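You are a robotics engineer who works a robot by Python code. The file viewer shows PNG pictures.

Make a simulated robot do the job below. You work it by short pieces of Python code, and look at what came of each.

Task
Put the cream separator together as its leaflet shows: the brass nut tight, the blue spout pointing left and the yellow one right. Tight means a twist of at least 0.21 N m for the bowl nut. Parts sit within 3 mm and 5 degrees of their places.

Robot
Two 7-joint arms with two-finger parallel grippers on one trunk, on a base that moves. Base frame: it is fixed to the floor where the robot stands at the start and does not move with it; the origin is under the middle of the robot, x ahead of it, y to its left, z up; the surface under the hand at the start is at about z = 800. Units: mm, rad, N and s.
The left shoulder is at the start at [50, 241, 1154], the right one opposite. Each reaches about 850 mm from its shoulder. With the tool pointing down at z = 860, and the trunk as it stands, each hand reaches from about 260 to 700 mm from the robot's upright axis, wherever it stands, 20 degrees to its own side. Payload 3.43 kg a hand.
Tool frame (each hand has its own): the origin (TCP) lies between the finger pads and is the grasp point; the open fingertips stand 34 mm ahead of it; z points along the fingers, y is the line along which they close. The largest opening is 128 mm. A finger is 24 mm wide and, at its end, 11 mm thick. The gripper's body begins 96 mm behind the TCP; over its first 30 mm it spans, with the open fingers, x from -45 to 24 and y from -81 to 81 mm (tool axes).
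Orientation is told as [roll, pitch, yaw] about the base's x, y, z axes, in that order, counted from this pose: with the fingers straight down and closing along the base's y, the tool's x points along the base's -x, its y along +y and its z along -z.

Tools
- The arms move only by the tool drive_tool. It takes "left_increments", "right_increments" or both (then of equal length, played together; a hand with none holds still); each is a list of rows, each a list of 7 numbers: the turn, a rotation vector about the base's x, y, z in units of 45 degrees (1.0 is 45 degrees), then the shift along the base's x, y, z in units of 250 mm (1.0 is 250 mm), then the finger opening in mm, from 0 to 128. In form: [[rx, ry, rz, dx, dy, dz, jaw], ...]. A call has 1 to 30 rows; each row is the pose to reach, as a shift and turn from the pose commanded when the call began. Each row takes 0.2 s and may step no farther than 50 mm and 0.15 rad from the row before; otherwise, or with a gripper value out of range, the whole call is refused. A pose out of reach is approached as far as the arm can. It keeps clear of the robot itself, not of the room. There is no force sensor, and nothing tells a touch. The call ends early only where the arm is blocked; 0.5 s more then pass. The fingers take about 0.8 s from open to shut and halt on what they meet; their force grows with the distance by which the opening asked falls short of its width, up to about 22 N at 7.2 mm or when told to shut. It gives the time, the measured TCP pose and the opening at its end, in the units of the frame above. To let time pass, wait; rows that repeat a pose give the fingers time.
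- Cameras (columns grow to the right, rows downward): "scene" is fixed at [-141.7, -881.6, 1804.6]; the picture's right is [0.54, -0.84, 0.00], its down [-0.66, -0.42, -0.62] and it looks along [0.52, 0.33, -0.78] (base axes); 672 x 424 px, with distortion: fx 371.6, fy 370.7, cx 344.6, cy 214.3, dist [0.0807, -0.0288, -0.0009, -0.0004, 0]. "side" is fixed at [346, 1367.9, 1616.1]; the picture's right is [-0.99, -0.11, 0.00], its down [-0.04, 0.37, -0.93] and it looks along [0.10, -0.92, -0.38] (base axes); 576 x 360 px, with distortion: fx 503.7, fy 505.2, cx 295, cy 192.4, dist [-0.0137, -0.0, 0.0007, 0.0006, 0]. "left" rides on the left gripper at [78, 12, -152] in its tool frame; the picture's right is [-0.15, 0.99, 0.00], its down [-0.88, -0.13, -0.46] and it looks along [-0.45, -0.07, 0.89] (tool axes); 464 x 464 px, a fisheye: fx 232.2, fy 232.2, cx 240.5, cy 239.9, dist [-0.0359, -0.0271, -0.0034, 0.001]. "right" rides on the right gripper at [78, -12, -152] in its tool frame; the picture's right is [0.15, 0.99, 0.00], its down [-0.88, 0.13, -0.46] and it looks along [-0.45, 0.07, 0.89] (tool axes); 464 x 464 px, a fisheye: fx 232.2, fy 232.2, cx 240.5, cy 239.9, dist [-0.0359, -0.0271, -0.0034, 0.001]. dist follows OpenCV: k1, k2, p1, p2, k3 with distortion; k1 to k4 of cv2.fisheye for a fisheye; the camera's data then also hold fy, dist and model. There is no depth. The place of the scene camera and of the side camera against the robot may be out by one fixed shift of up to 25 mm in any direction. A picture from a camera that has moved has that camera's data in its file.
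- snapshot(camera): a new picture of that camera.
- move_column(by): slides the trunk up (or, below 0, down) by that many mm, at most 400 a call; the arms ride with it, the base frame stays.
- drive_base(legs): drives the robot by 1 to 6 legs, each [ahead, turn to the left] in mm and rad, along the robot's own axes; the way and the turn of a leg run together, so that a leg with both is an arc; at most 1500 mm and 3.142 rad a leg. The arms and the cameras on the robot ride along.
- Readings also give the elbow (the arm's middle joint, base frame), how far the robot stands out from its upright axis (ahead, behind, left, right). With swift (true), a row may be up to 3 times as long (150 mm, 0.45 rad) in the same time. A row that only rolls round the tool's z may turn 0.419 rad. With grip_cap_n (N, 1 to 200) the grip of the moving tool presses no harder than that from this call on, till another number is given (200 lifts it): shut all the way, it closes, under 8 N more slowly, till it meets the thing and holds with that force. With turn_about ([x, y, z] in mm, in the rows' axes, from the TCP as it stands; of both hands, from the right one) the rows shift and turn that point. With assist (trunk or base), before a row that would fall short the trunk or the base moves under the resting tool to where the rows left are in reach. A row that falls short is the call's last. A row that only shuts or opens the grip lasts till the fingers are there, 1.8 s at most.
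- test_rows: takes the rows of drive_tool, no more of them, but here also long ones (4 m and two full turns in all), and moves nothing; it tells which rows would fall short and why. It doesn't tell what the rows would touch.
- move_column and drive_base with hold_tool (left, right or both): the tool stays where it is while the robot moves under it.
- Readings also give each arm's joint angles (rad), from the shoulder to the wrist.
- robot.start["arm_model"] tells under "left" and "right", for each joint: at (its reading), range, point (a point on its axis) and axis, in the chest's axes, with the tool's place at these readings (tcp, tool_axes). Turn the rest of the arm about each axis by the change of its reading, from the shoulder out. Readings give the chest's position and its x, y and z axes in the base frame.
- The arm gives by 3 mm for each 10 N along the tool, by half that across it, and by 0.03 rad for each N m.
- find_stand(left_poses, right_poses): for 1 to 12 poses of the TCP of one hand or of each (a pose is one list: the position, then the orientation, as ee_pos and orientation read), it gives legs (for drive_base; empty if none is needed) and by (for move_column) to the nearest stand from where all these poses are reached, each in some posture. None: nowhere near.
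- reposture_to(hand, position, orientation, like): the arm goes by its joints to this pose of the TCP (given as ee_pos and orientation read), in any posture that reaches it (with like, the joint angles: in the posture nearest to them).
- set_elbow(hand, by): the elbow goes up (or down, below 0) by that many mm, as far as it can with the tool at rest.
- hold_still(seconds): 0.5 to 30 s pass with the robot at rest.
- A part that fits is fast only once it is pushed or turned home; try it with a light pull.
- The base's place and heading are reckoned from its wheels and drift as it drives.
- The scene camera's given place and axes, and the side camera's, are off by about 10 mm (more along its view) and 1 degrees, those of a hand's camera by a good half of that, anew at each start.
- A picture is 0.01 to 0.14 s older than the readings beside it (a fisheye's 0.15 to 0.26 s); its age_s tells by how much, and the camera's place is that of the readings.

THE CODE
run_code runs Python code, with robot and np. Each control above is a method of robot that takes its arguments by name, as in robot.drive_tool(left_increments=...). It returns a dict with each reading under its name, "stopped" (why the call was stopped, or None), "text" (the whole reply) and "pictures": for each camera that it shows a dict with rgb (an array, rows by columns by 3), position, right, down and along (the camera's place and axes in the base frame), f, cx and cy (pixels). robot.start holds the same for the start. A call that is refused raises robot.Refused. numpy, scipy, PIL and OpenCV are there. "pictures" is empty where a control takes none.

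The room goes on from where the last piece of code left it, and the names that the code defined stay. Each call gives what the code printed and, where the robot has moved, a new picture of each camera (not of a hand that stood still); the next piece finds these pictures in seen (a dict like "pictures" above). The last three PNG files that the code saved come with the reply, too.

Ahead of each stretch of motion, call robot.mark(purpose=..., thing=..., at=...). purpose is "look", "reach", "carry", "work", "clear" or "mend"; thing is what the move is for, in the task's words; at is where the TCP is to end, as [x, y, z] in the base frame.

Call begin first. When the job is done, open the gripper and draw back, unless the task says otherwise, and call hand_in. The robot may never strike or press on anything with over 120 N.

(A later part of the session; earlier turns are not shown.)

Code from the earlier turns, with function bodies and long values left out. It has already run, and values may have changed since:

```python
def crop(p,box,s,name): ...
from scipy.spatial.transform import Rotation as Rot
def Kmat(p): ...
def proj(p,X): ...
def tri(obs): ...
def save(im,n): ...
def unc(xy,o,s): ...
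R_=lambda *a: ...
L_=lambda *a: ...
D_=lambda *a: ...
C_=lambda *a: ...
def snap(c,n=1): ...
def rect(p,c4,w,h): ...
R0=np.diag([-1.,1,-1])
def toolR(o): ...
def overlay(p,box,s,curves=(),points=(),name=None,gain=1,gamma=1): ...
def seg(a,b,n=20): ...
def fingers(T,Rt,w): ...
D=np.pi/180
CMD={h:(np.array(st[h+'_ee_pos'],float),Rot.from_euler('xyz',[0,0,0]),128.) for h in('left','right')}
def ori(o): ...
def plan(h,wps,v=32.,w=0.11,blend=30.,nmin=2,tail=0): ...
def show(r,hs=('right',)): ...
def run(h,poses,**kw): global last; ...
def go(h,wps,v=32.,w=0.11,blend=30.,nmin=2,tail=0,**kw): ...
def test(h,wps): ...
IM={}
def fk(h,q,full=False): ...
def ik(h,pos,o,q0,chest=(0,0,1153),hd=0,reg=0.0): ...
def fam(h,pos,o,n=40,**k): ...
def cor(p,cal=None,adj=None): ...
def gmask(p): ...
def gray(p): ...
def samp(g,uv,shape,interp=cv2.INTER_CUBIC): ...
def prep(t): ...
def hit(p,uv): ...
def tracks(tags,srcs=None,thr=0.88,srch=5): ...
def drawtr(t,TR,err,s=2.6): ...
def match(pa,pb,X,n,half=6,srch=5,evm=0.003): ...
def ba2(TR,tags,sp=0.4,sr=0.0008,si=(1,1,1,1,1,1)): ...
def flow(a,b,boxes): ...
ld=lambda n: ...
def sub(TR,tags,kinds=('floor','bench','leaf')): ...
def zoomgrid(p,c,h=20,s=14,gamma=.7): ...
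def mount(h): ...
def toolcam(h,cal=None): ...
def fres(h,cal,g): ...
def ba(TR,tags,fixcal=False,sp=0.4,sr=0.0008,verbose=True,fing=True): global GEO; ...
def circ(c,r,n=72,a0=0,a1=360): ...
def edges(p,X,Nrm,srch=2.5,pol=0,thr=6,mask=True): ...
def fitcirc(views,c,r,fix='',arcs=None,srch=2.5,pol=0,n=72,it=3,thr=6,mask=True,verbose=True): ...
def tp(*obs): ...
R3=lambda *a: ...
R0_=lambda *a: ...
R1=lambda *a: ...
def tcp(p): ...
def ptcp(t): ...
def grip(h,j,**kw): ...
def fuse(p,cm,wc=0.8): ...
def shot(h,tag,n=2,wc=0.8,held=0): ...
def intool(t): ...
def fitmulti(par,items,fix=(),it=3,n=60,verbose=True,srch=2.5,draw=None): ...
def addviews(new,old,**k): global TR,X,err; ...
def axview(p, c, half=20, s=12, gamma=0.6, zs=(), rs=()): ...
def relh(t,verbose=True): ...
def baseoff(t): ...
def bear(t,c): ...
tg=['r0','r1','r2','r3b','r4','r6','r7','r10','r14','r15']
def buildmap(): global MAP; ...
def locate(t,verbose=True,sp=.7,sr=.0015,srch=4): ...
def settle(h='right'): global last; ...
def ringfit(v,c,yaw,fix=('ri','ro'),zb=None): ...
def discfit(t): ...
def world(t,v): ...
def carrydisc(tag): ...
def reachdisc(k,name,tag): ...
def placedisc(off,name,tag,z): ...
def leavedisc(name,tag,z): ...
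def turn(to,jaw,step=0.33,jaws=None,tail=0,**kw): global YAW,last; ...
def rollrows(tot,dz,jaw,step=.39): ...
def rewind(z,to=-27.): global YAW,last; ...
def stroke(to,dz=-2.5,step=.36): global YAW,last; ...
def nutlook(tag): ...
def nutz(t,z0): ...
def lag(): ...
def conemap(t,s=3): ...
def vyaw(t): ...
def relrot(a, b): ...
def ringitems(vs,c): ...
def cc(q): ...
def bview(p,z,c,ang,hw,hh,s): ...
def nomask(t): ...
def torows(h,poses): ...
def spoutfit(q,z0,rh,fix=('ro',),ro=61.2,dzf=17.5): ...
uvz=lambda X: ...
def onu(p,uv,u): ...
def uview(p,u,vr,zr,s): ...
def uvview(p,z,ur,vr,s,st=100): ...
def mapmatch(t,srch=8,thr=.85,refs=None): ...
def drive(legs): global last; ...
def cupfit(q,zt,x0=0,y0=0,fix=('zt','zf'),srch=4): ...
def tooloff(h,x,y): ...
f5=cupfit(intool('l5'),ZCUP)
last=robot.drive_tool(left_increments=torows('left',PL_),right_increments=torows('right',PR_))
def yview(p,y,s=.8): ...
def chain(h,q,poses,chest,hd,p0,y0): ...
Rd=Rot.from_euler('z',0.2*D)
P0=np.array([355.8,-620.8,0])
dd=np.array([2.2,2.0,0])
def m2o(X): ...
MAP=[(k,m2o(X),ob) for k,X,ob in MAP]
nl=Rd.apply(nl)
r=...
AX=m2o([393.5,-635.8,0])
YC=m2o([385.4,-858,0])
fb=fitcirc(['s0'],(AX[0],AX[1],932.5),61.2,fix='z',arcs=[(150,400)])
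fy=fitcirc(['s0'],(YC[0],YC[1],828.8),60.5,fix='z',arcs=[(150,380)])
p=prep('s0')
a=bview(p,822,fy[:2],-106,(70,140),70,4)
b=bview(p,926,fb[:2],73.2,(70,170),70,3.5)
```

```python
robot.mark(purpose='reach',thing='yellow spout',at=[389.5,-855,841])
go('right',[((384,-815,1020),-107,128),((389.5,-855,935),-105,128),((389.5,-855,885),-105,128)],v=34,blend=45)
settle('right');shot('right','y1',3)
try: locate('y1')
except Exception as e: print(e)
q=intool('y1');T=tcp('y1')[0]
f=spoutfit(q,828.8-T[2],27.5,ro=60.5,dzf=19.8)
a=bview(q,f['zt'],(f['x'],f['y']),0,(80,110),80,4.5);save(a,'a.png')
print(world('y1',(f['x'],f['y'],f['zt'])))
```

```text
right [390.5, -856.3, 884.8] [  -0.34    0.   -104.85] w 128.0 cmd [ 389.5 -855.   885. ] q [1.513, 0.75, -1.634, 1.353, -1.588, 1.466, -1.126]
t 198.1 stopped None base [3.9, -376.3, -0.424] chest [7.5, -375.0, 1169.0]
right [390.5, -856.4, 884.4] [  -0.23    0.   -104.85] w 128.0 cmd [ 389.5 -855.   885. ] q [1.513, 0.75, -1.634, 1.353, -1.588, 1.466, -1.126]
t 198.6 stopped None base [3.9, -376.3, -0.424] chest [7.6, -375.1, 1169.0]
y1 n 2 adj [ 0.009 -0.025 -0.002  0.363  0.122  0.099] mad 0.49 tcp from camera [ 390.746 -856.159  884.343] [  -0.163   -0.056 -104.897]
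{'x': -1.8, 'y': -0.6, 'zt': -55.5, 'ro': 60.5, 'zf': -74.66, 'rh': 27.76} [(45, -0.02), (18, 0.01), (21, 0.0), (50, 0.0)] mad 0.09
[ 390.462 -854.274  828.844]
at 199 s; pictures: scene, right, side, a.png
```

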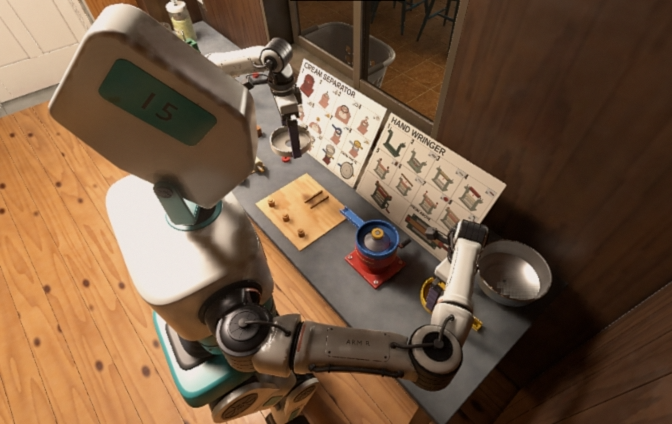

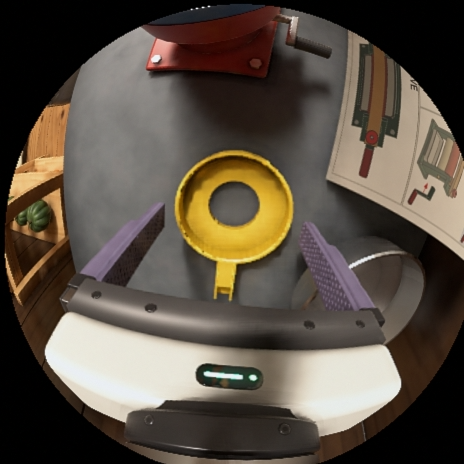

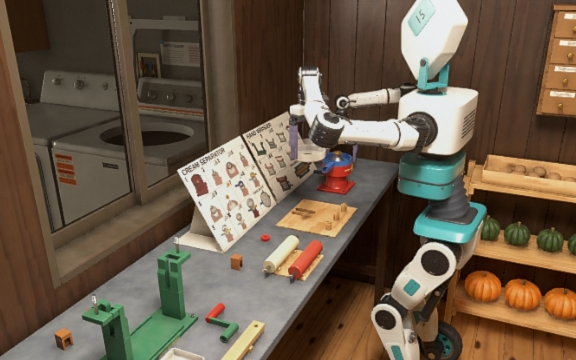

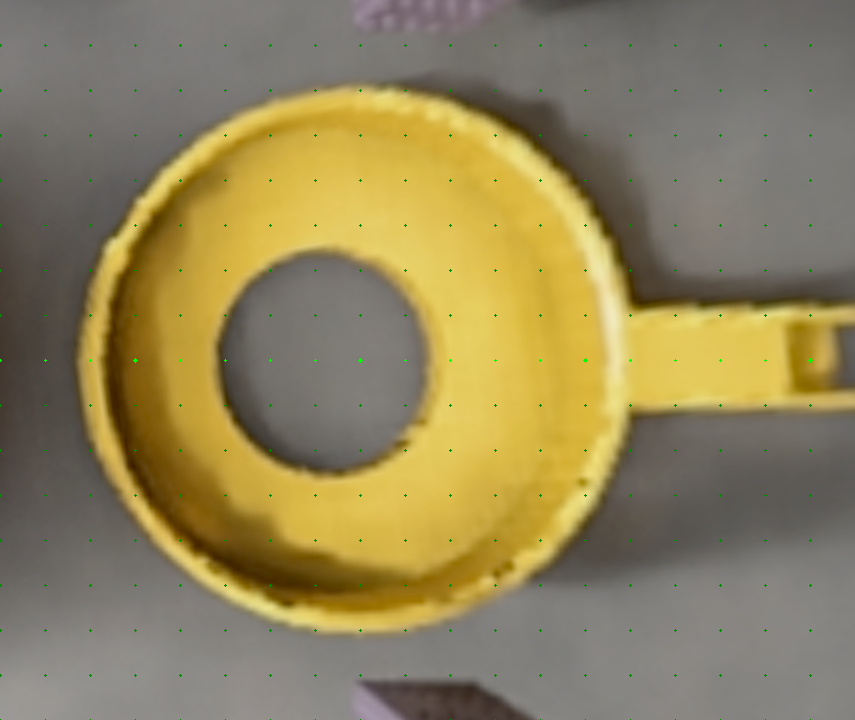

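```python
c=CMD['right'][0][:2]+tooloff('right',f['x'],f['y']);print(c)
go('right',[((c[0],c[1],868),-105,128),((c[0],c[1],842),-105,128)],v=14,blend=8,tail=1)
grip('right',0);settle('right');shot('right','y2',3)
q=intool('y2');T=tcp('y2')[0];print(T)
f2=spoutfit(q,828.8-T[2],27.7,ro=60.5,dzf=19.2)
a=bview(q,f2['zt'],(0,0),0,(80,90),80,4.5);save(a,'a.png')
```

```text
[ 389.386 -853.103]
right [388.7, -852.9, 841.6] [  -0.34   -0.11 -104.85] w 128.0 cmd [ 389.386 -853.103  842.   ] q [1.44, 0.733, -1.653, 1.333, -1.625, 1.388, -1.122]
t 200.0 stopped None base [3.9, -376.3, -0.424] chest [7.6, -375.1, 1169.0]
right [388.8, -852.8, 841.5] [  -0.23   -0.11 -104.85] w 120.4 cmd [ 389.386 -853.103  842.   ] q [1.44, 0.735, -1.653, 1.335, -1.627, 1.388, -1.122]
t 201.2 stopped None base [3.9, -376.3, -0.424] chest [7.5, -375.0, 1169.0]
right [388.8, -852.8, 841.5] [  -0.23   -0.11 -104.85] w 120.4 cmd [ 389.386 -853.103  842.   ] q [1.44, 0.735, -1.653, 1.333, -1.627, 1.388, -1.122]
t 201.7 stopped None base [3.9, -376.3, -0.424] chest [7.6, -375.1, 1169.0]
[ 389.077 -852.88   841.322]
{'x': 1.47, 'y': 0.15, 'zt': -13.26, 'ro': 60.5, 'zf': -34.0, 'rh': 27.57} [(46, -0.01), (18, -0.05), (16, 0.01), (50, -0.01)] mad 0.14
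at 202 s; pictures: scene, right, side, a.png
```

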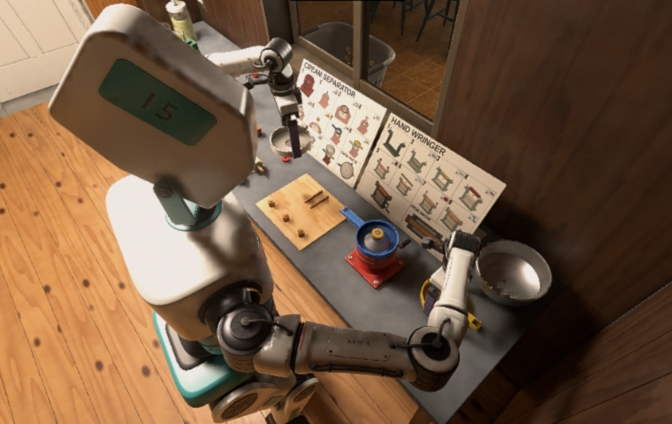

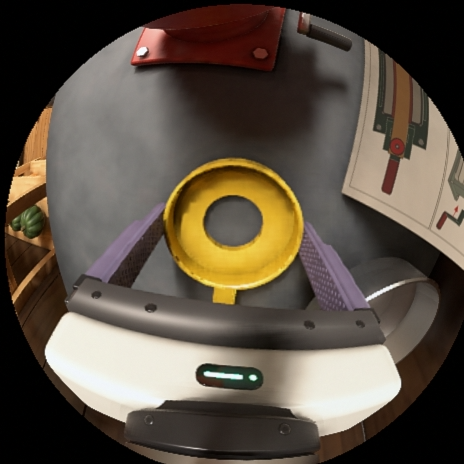

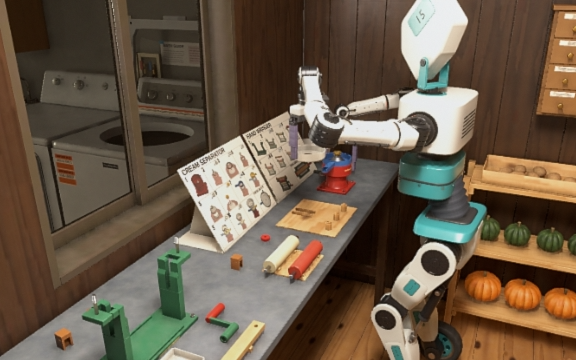

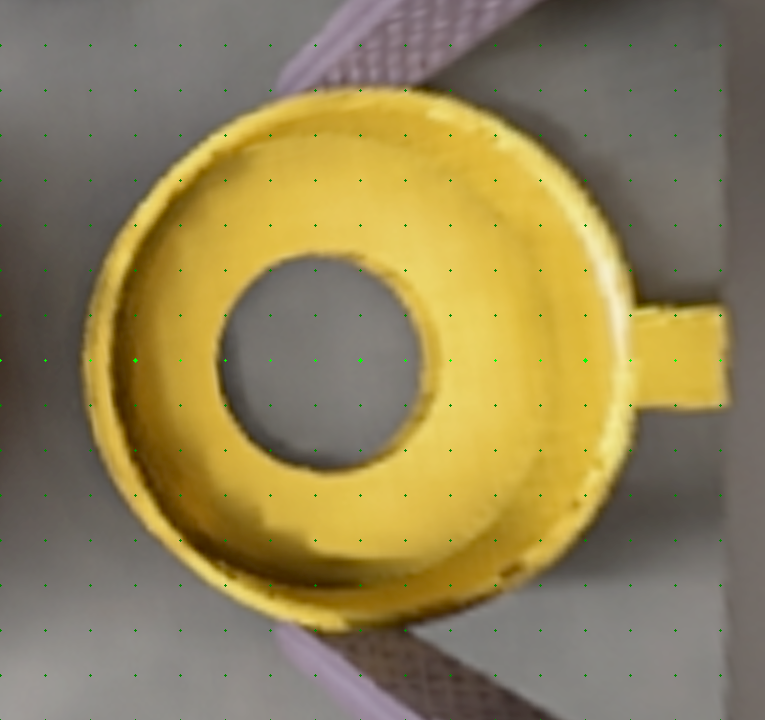

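```python
Rh=ori(-107);c=np.array([396.3,-634.2])-Rh.apply([f2['x'],f2['y'],0])[:2];print(c)
robot.mark(purpose='carry',thing='yellow spout',at=[float(c[0]),float(c[1]),968])
p0=CMD['right'][0]
go('right',[((p0[0],p0[1],930),-105,0),((391,-800,1022),-106,0),((c[0],c[1],1024),-107,0),((c[0],c[1],981),-107,0)],v=28,blend=22)
settle('right');shot('right','y3',3,held=75)
try: locate('y3')
except Exception as e: print(e)
IM['y3']['_m']=gmask(IM['y3'])
q=intool('y3');T=tcp('y3')[0]
f3=spoutfit(q,f2['zt'],27.6,ro=60.5,dzf=20.7)
a=bview(q,958-T[2],(0,0),0,(90,80),80,4.5);save(a,'a.png')
```

```text
[ 396.589 -632.752]
right [396.3, -633.5, 979.7] [  -0.17   -0.29 -107.09] w 120.4 cmd [ 396.589 -632.752  981.   ] q [1.677, 0.428, -1.562, 1.644, -1.47, 1.621, -0.473]
t 205.6 stopped None base [3.9, -376.3, -0.424] chest [7.8, -374.9, 1171.2]
right [396.5, -633.6, 979.5] [  -0.06   -0.29 -107.09] w 120.4 cmd [ 396.589 -632.752  981.   ] q [1.676, 0.428, -1.564, 1.644, -1.47, 1.62, -0.473]
t 206.1 stopped None base [3.9, -376.3, -0.424] chest [7.8, -374.9, 1171.2]
y3 n 27 adj [ 0.131  0.026 -0.011 -0.403  0.943  0.282] mad 0.08 tcp from camera [ 395.952 -634.014  979.969] [  -0.124   -0.321 -107.087]
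{'x': 1.52, 'y': 0.17, 'zt': -13.38, 'ro': 60.5, 'zf': -34.21, 'rh': 27.54} [(42, 0.04), (18, -0.06), (16, -0.02), (50, 0.0)] mad 0.16
at 206 s; pictures: scene, right, side, a.png
```

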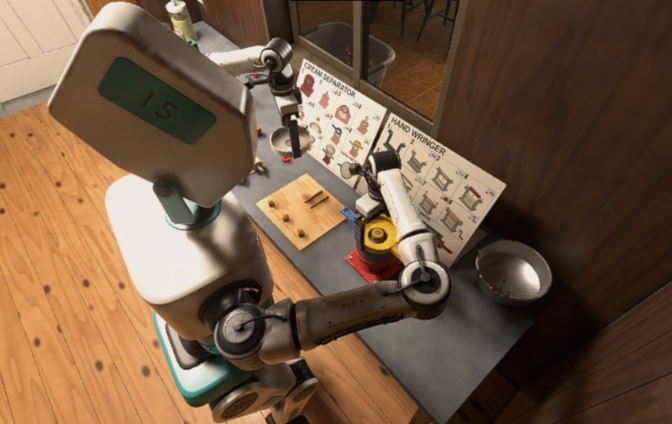

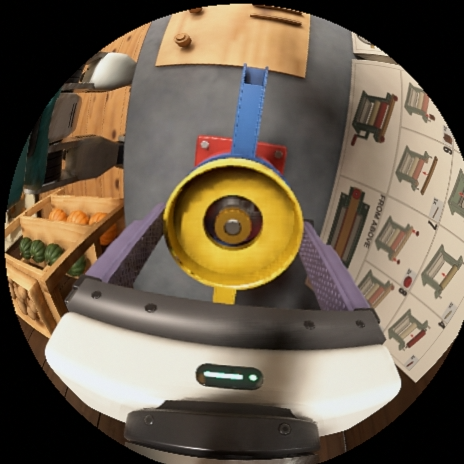

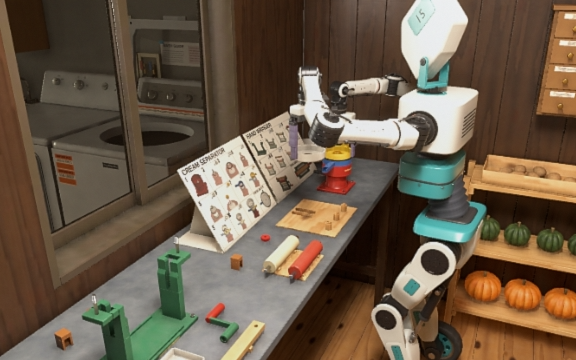

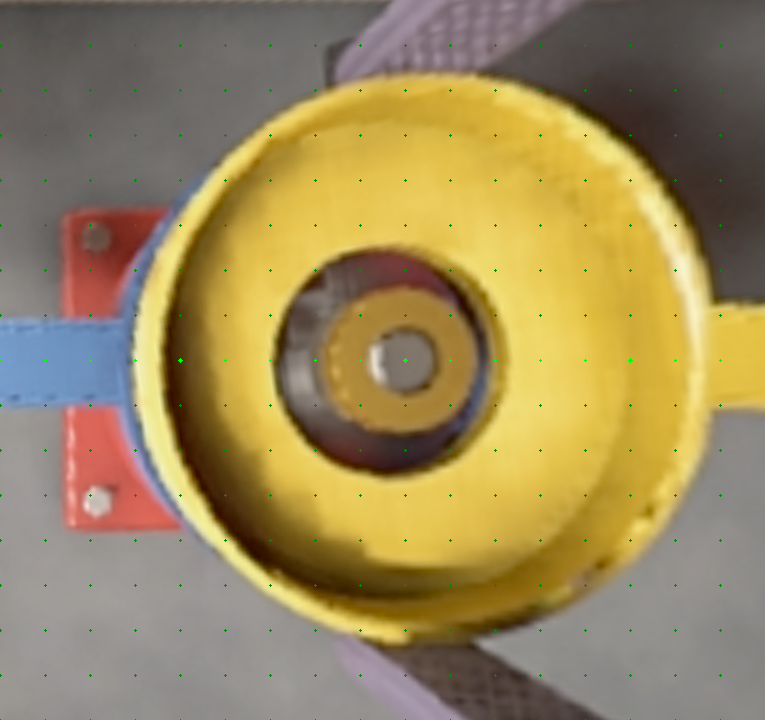

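```python
n1=fitcirc([q],(0,0,958-T[2]),16,fix='z',arcs=[(-110,110)],srch=2)
n2=fitcirc([q],(0,0,958-T[2]),7,fix='z',srch=2)
print(world('y3',n1),world('y3',n2),world('y3',(f3['x'],f3['y'],-41)))
ov=overlay(q,(170,130,300,260),7,curves=[circ((0,0,932.5-T[2]),60.5,90),circ((0,0,914.4-T[2]),60.5,90),circ(n1[:3],n1[3],30)],name='a.png')
```

```text
circle [ -0.18   0.09 -21.97  16.03] n [72] mad 0.14
circle [  0.09  -0.06 -21.97   7.88] n [72] mad 0.14
[ 396.007 -633.969  957.999] [ 395.787 -634.19   958.001] [ 395.518 -635.715  938.978]
at 206 s; pictures: a.png
```

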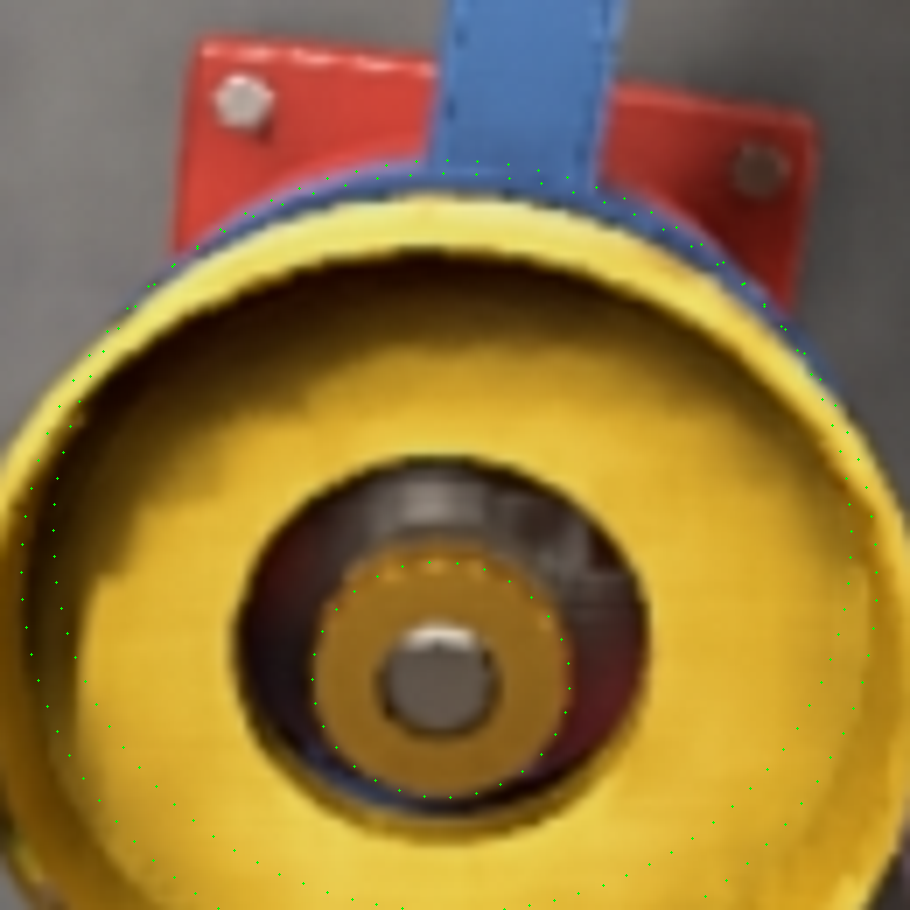

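```python
c=CMD['right'][0][:2]+tooloff('right',-1.5,-0.15);print(c)
robot.mark(purpose='carry',thing='yellow spout',at=[float(c[0]),float(c[1]),968])
go('right',[((c[0],c[1],977.5),-107,0),((c[0],c[1],966.3),-107,0)],v=4,blend=1,tail=1)
settle('right');shot('right','y4',3,wc=1e-6,held=75)
try: locate('y4',sp=1.2)
except Exception as e: print(e)
IM['y4']['_m']=gmask(IM['y4'])
q=intool('y4');T=tcp('y4')[0]
f4=spoutfit(q,f2['zt'],27.6,ro=60.5,dzf=20.7)
n1=fitcirc([q],(1.5,0,958-T[2]),16,fix='z',arcs=[(-110,110)],srch=2)
a=bview(q,958-T[2],(0,0),0,(90,80),80,4.5);save(a,'a.png')
crop(snap('side',3),(300,125,380,205),10,'b.png')
```

```text
[ 396.884 -631.274]
right [396.6, -630.3, 972.7] [  -0.11   -0.17 -107.03] w 120.4 cmd [ 396.884 -631.274  966.3  ] q [1.662, 0.422, -1.571, 1.642, -1.485, 1.606, -0.471]
t 207.5 stopped None base [3.9, -376.3, -0.424] chest [6.6, -375.0, 1170.3]
right [396.7, -630.3, 972.7] [  -0.11   -0.17 -107.03] w 120.4 cmd [ 396.884 -631.274  966.3  ] q [1.662, 0.422, -1.569, 1.642, -1.485, 1.606, -0.471]
t 208.0 stopped None base [3.9, -376.3, -0.424] chest [6.5, -375.0, 1170.2]
y4 n 18 adj [ 0.056  0.011 -0.072  0.374  1.452  0.857] mad 0.07 tcp from camera [ 397.34  -631.858  972.183] [  -0.087   -0.261 -107.123]
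{'x': 1.51, 'y': 0.16, 'zt': -13.22, 'ro': 60.5, 'zf': -34.49, 'rh': 27.47} [(43, 0.0), (18, -0.06), (16, 0.02), (50, -0.03)] mad 0.14
circle [  2.69  -0.88 -14.18  16.2 ] n [65] mad 0.19
at 208 s; pictures: scene, right, side, a.png, b.png
```

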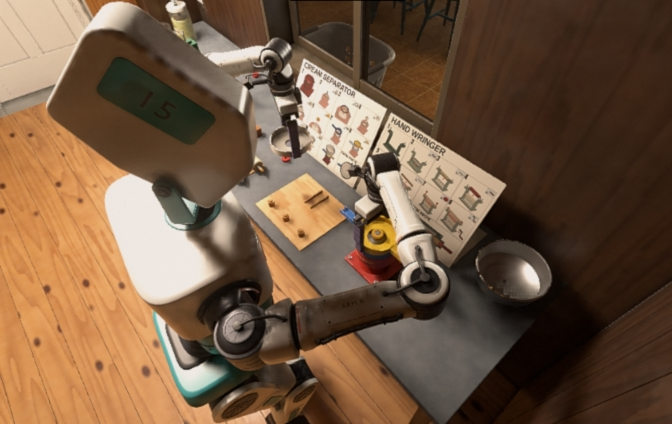

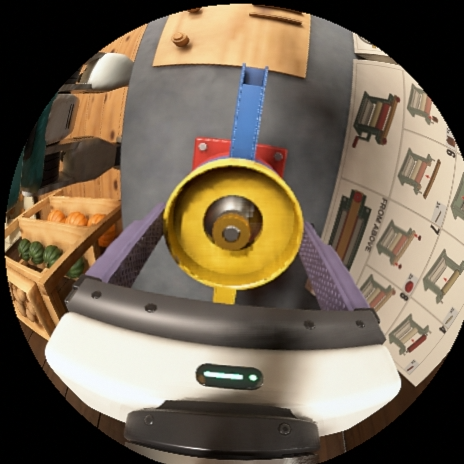

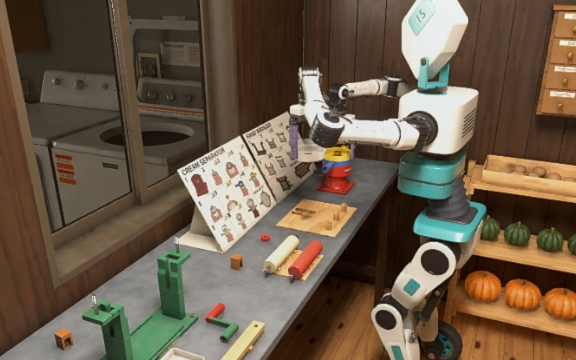

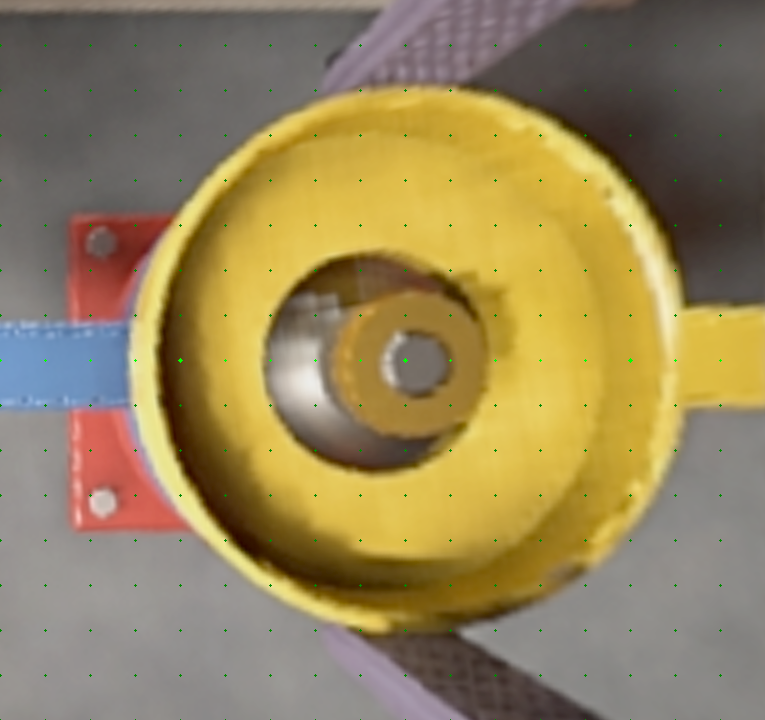

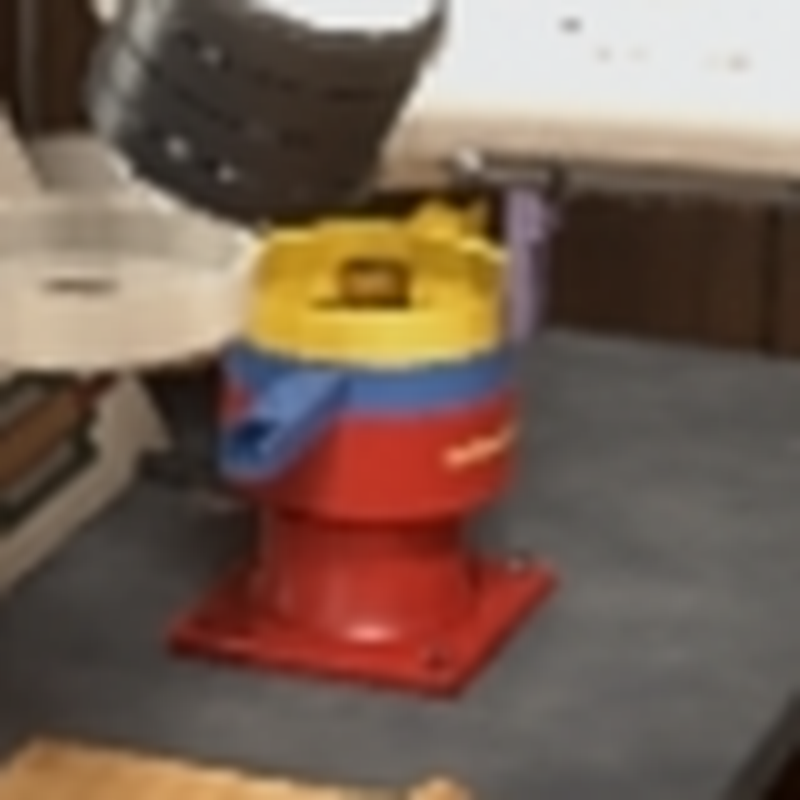

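```python
shot('left','l1',4,wc=1e-6,held=85)
try: locate('l1',sp=1.5,sr=.003)
except Exception as e: print(e)
p=prep('l1');print(p['position'])
AX=np.array([396,-634.1,0])
a=axview(p,(AX[0],AX[1],935),half=85,s=5,zs=(914,932,955),gamma=.8)
b=axview(p,(AX[0],AX[1],935),half=85,s=5,gamma=.8,rs=[circ((AX[0],AX[1],z),60.7,60,-10,170) for z in(914.4,932.5,959)])
save(np.hstack([a,b]),'a.png')
print([ (k,IM[k]['cam'],np.round(tcp(k)[0],1).tolist(),IM[k]['rd'].get(IM[k]['cam']+'_gripper_width')) for k in list(IM)[-22:] if IM[k].get('cam') in('left','right')])
```

```text
l1 n 53 adj [ 0.138 -0.013 -0.085  0.293 -0.299  0.435] mad 0.1 tcp from camera [ 486.921 -281.402 1089.286] [  0.004  -0.313 -39.246]
[ 429.663 -217.616 1242.6  ]
[('r48_1', 'right', [393.7, -635.5, 979.5], 31.3), ('r48_2', 'right', [393.9, -635.5, 979.8], 31.2), ('r48_3', 'right', [393.8, -635.7, 979.8], 31.2), ('r48_4', 'right', [393.7, -635.9, 979.5], 31.2), ('r49', 'right', [254.6, -756.6, 869.2], 125.4), ('r50', 'right', [254.7, -754.0, 840.5], 128.0), ('r51', 'right', [254.8, -753.9, 840.3], 120.6), ('r52', 'right', [393.9, -635.5, 961.3], 120.6), ('r53', 'right', [393.5, -635.8, 948.8], 120.7), ('r54', 'right', [394.1, -634.7, 1013.0], 128.0), ('l1', 'left', [486.9, -281.4, 1089.3], 119.1), ('l2', 'left', [754.7, 135.7, 899.8], 127.7), ('l3', 'left', [755.2, 137.9, 867.8], 127.7), ('l4', 'left', [756.1, 136.0, 841.3], 127.7), ('l5', 'left', [756.1, 136.1, 841.3], 119.1), ('l6', 'left', [479.3, -95.8, 1089.2], 119.1), ('s0', 'right', [358.4, -619.2, 1098.9], 128.0), ('s0l', 'left', [487.5, -281.4, 1089.1], 119.1), ('y1', 'right', [390.7, -856.2, 884.3], 128.0), ('y2', 'right', [389.1, -852.9, 841.3], 120.4), ('y3', 'right', [396.0, -634.0, 980.0], 120.4), ('y4', 'right', [397.3, -631.9, 972.2], 120.4)]
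at 208 s; pictures: a.png
```

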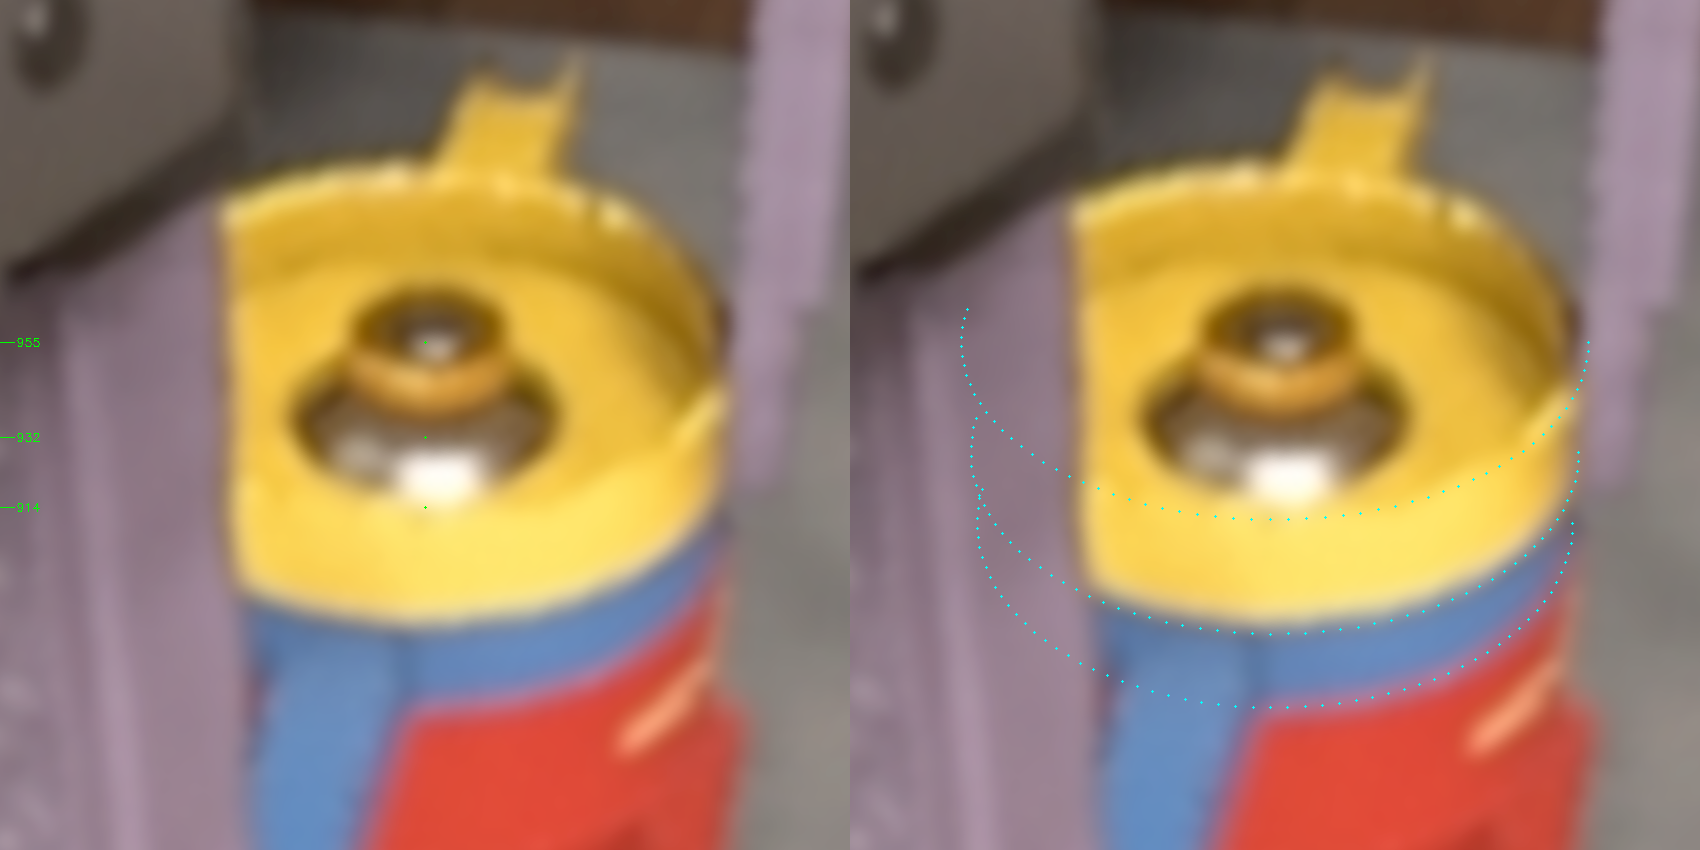

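```python
ims=[]
for t in('r51','r52','r53','y2','y4'):
    IM[t]['_g']=gray(IM[t]);IM[t]['_m']=gmask(IM[t])
    q=intool(t);T=tcp(t)[0];print(t,T.round(1))
    for z0 in(-17,-13):
        g=spoutfit(q,z0,32 if t[0]=='r' else 27.5,ro=60.5,dzf=20)
    if t in('r51','y2'): ims.append(bview(q,-13.3,(0,0),0,(80,90),75,4.5))
save(np.hstack(ims),'a.png')
```

```text
r51 [ 254.8 -753.9  840.3]
{'x': -0.26, 'y': 0.05, 'zt': -16.71, 'ro': 60.5, 'zf': -37.0, 'rh': 32.0} [(40, 0.18), (15, -0.38), (20, 0.05), (0, None)] mad 0.35
{'x': -0.25, 'y': 0.07, 'zt': -16.74, 'ro': 60.5, 'zf': -33.0, 'rh': 32.0} [(41, 0.18), (14, -0.38), (20, 0.03), (0, None)] mad 0.32
r52 [ 393.9 -635.5  961.3]
{'x': -12.96, 'y': -0.51, 'zt': -3.69, 'ro': 60.5, 'zf': -19.31, 'rh': 25.39} [(39, 0.03), (0, None), (0, None), (25, -0.04)] mad 0.33
{'x': -0.16, 'y': 0.15, 'zt': -12.71, 'ro': 60.5, 'zf': -37.15, 'rh': 30.44} [(39, -0.0), (17, 0.02), (17, -0.0), (33, -0.04)] mad 0.14
r53 [ 393.5 -635.8  948.8]
{'x': -0.79, 'y': 0.21, 'zt': -19.0, 'ro': 60.5, 'zf': -26.36, 'rh': 35.48} [(44, 0.03), (15, 0.01), (16, -0.39), (45, 0.01)] mad 0.27
{'x': -0.19, 'y': 0.17, 'zt': -12.66, 'ro': 60.5, 'zf': -27.57, 'rh': 35.76} [(40, -0.05), (17, 0.04), (18, -0.03), (46, 0.0)] mad 0.17
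y2 [ 389.1 -852.9  841.3]
{'x': 1.46, 'y': 0.14, 'zt': -13.26, 'ro': 60.5, 'zf': -33.97, 'rh': 27.57} [(46, -0.0), (18, -0.04), (17, 0.01), (50, -0.01)] mad 0.14
{'x': 1.47, 'y': 0.14, 'zt': -13.26, 'ro': 60.5, 'zf': -33.95, 'rh': 27.58} [(46, -0.01), (18, -0.05), (16, 0.01), (50, -0.02)] mad 0.14
y4 [ 397.3 -631.9  972.2]
{'x': 0.6, 'y': -0.08, 'zt': -19.04, 'ro': 60.5, 'zf': -32.02, 'rh': 27.23} [(41, 0.03), (14, 0.08), (20, -0.12), (50, 0.01)] mad 0.23
{'x': 1.51, 'y': 0.16, 'zt': -13.23, 'ro': 60.5, 'zf': -34.49, 'rh': 27.47} [(43, -0.0), (18, -0.07), (16, 0.02), (50, -0.03)] mad 0.14
at 208 s; pictures: a.png
```

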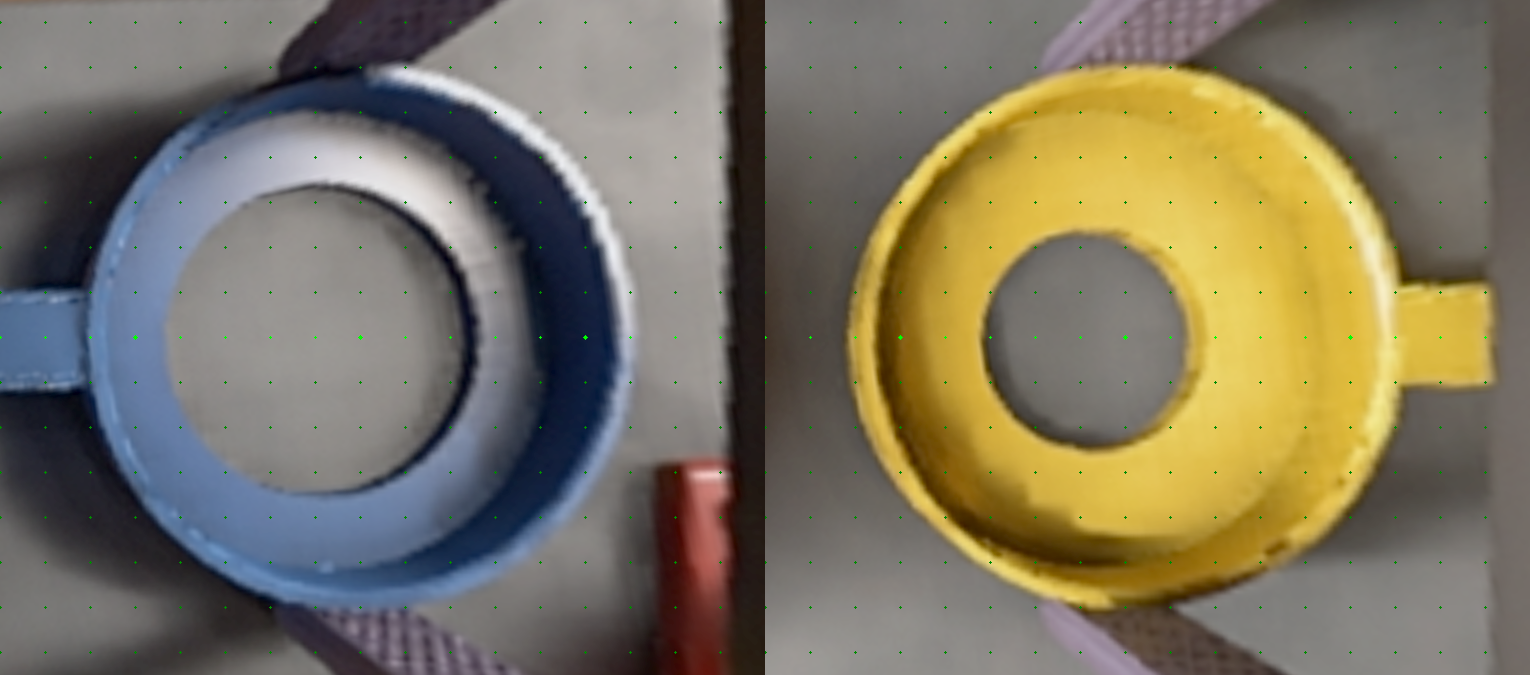

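```python
c=CMD['right'][0][:2]+tooloff('right',0.4,-0.5)
robot.mark(purpose='work',thing='yellow spout',at=[float(c[0]),float(c[1]),972.5])
go('right',[((c[0],c[1],972.8),-107,0)],v=4,tail=2)
shot('right','y5',3,wc=1e-6,held=75)
try: locate('y5',sp=1.2)
except Exception as e: print(e)
IM['y5']['_m']=gmask(IM['y5'])
q=intool('y5');T=tcp('y5')[0]
f5y=spoutfit(q,f2['zt'],27.6,ro=60.5,dzf=20.7)
n1=fitcirc([q],(1.5,0,958-T[2]),16,fix='z',arcs=[(-110,110)],srch=2)
n2=fitcirc([q],(n1[0],n1[1],958-T[2]),7.8,fix='z',srch=2)
```

```text
right [396.5, -632.3, 972.2] [  -0.11   -0.17 -107.03] w 120.4 cmd [ 396.289 -631.51   972.8  ] q [1.662, 0.428, -1.569, 1.648, -1.484, 1.607, -0.473]
t 209.7 stopped None base [3.9, -376.3, -0.424] chest [7.1, -375.4, 1170.2]
y5 n 18 adj [ 0.021 -0.008 -0.04   0.171  0.331 -0.262] mad 0.08 tcp from camera [ 396.699 -632.463  971.846] [  -0.12    -0.18  -107.084]
{'x': 1.5, 'y': 0.15, 'zt': -13.2, 'ro': 60.5, 'zf': -34.44, 'rh': 27.48} [(43, 0.0), (18, -0.05), (16, 0.02), (50, 0.01)] mad 0.14
circle [  2.5    0.15 -13.85  16.24] n [66] mad 0.42
circle [  2.11  -0.19 -13.85   7.88] n [71] mad 0.14
at 210 s; pictures: scene, side
```

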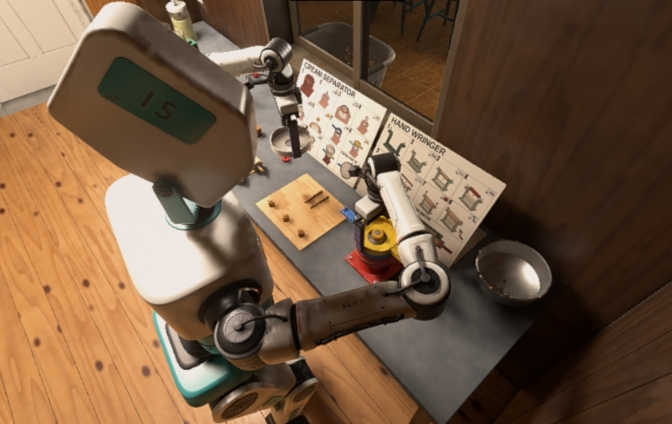

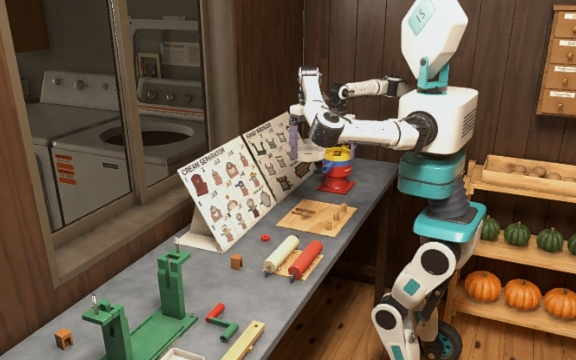

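```python
sc=snap('scene',6);crop(sc,(460,225,570,320),8,'a.png')
TC=m2o([528,-979.4,888]);print(TC)
p=prep('y2');ov=overlay(p,(330,230,460,380),6,curves=[circ(TC,94,90)],gamma=.6)
p=prep('y1');ov2=overlay(p,(280,215,440,365),6,curves=[circ(TC,94,90)],gamma=.6)
save(np.hstack([ov,ov2]),'b.png')
vis=[]
for k in IM:
    if IM[k].get('cam') in('left','right'):
        p=cor(IM[k]);uv=proj(p,TC)[0]
        if np.hypot(*(uv-232))<215 and np.linalg.norm(p['position']-TC)<700 and (TC-p['position'])@p['along']>0 and (uv[1]<290): vis.append((k,uv.round().tolist(),int(np.linalg.norm(p['position']-TC))))
print(vis)
```

```text
[ 531.451 -976.797  888.   ]
[('r41', [45.0, 248.0], 476), ('r43', [43.0, 249.0], 474), ('r44', [43.0, 250.0], 472), ('r47', [43.0, 250.0], 472), ('r47h', [43.0, 250.0], 472), ('r48_0', [44.0, 253.0], 472), ('r48_1', [45.0, 255.0], 474), ('r48_2', [47.0, 259.0], 475), ('r48_3', [50.0, 265.0], 478), ('r48_4', [53.0, 269.0], 479)]
at 210 s; pictures: a.png, b.png
```

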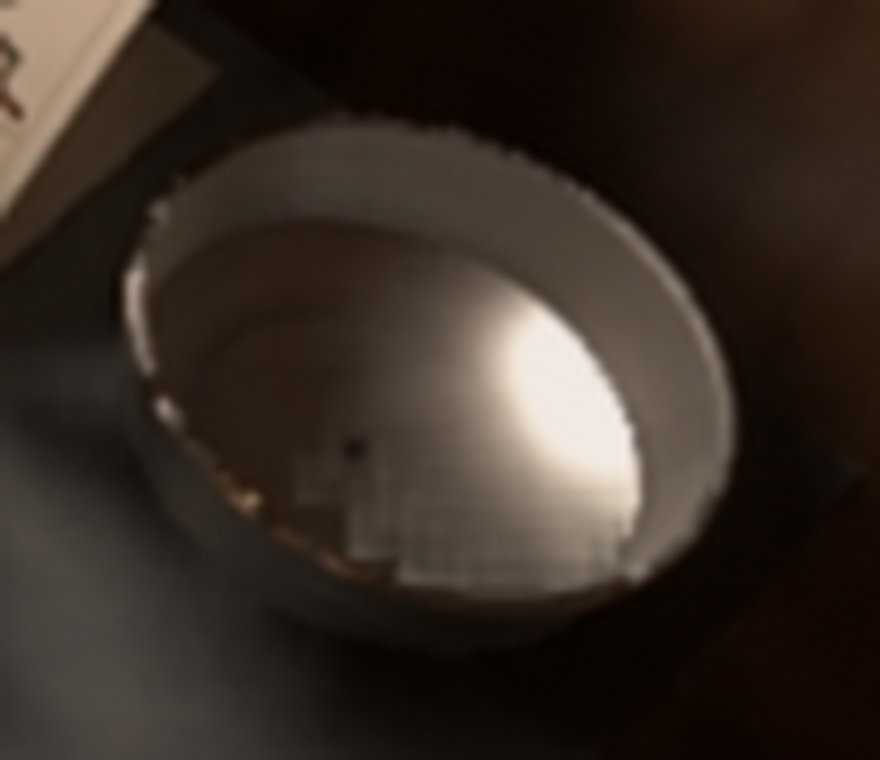

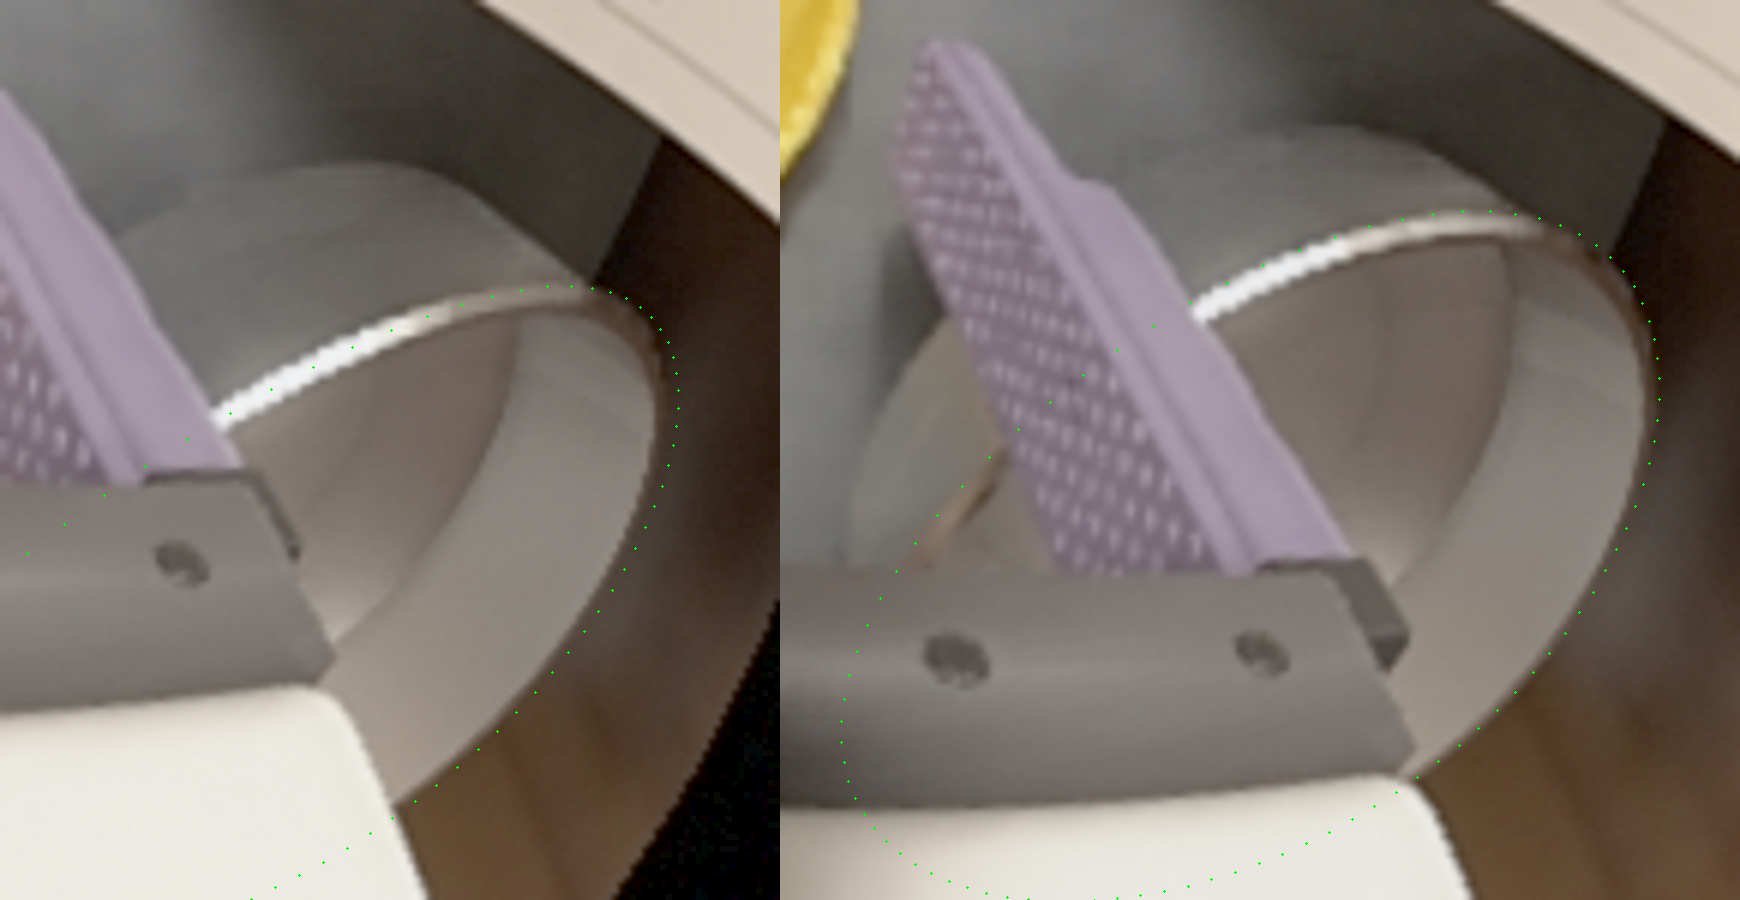

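```python
p0=CMD['right'][0]
robot.mark(purpose='clear',thing='yellow spout',at=[float(p0[0]),float(p0[1]),1025])
grip('right',128)
assert last['right_gripper_width']>126.5
go('right',[((p0[0],p0[1],1015),-107,128)],v=22)
shot('right','y6',2)
g=TC[:2]+92*np.array([np.cos(145*D),np.sin(145*D)]);print(g)
robot.mark(purpose='reach',thing='steel tank',at=[float(g[0]),float(g[1]),955])
go('right',[((p0[0]+3,p0[1]-40,1032),-108,128),((430,-830,1025),-119,70),((g[0],g[1],955),-125,50)],v=36,blend=40)
settle('right');shot('right','t1',4)
```

```text
right [396.5, -632.5, 972.2] [  -0.11   -0.17 -107.03] w 128.1 cmd [ 396.289 -631.51   972.8  ] q [1.662, 0.429, -1.569, 1.648, -1.484, 1.607, -0.473]
t 210.3 stopped None base [3.9, -376.3, -0.424] chest [8.0, -374.7, 1170.8]
right [396.4, -632.1, 1014.5] [  -0.11   -0.17 -106.91] w 128.1 cmd [ 396.289 -631.51  1015.   ] q [1.726, 0.417, -1.522, 1.62, -1.422, 1.677, -0.48]
t 211.3 stopped None base [3.9, -376.3, -0.424] chest [7.9, -374.6, 1170.7]
[ 456.089 -924.028]
right [455.1, -926.5, 952.6] [  -0.11   -0.34 -124.85] w 49.8 cmd [ 456.089 -924.028  955.   ] q [1.604, 0.463, -1.574, 0.665, -1.566, 1.604, -1.176]
t 214.7 stopped None base [3.9, -376.3, -0.424] chest [7.9, -374.7, 1170.8]
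right [455.1, -926.2, 952.5] [  -0.11   -0.34 -124.85] w 49.8 cmd [ 456.089 -924.028  955.   ] q [1.604, 0.463, -1.574, 0.665, -1.566, 1.604, -1.176]
t 215.2 stopped None base [3.9, -376.3, -0.424] chest [8.0, -374.7, 1170.8]
at 215 s; pictures: scene, right, side
```

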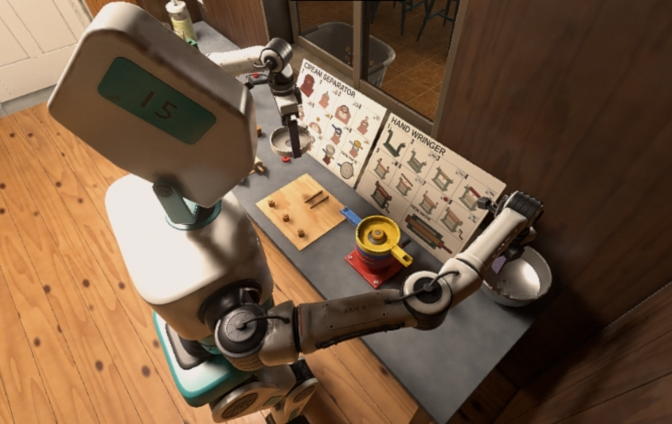

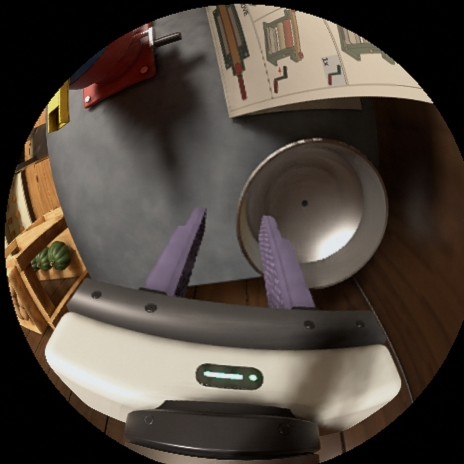

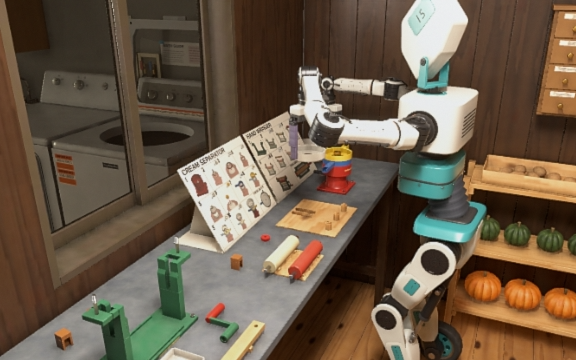

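```python
print(f5)
c=AX[:2]-ori(-42).apply([f5['x'],f5['y'],0])[:2]
wps=[((c[0]+6,c[1]+25,1062),-42,0),((c[0],c[1],1035),-42,0),((c[0],c[1],1007),-42,0)]
t_=robot.test_rows(left_increments=torows('left',[(np.array(p,float),ori(o),j) for p,o,j in wps+[((c[0],c[1],990),-42,0)]]));print(t_['text'])
```

```text
{'x': np.float64(-0.3851172100030183), 'y': np.float64(0.1079391640320669), 'zt': np.float64(-15.049697242959496), 'ro': np.float64(61.04487394571031), 'zf': np.float64(-35.549697242959496), 'rh': np.float64(18.25029806967558)}
every row is in reach
at 215 s; pictures: scene, side
```

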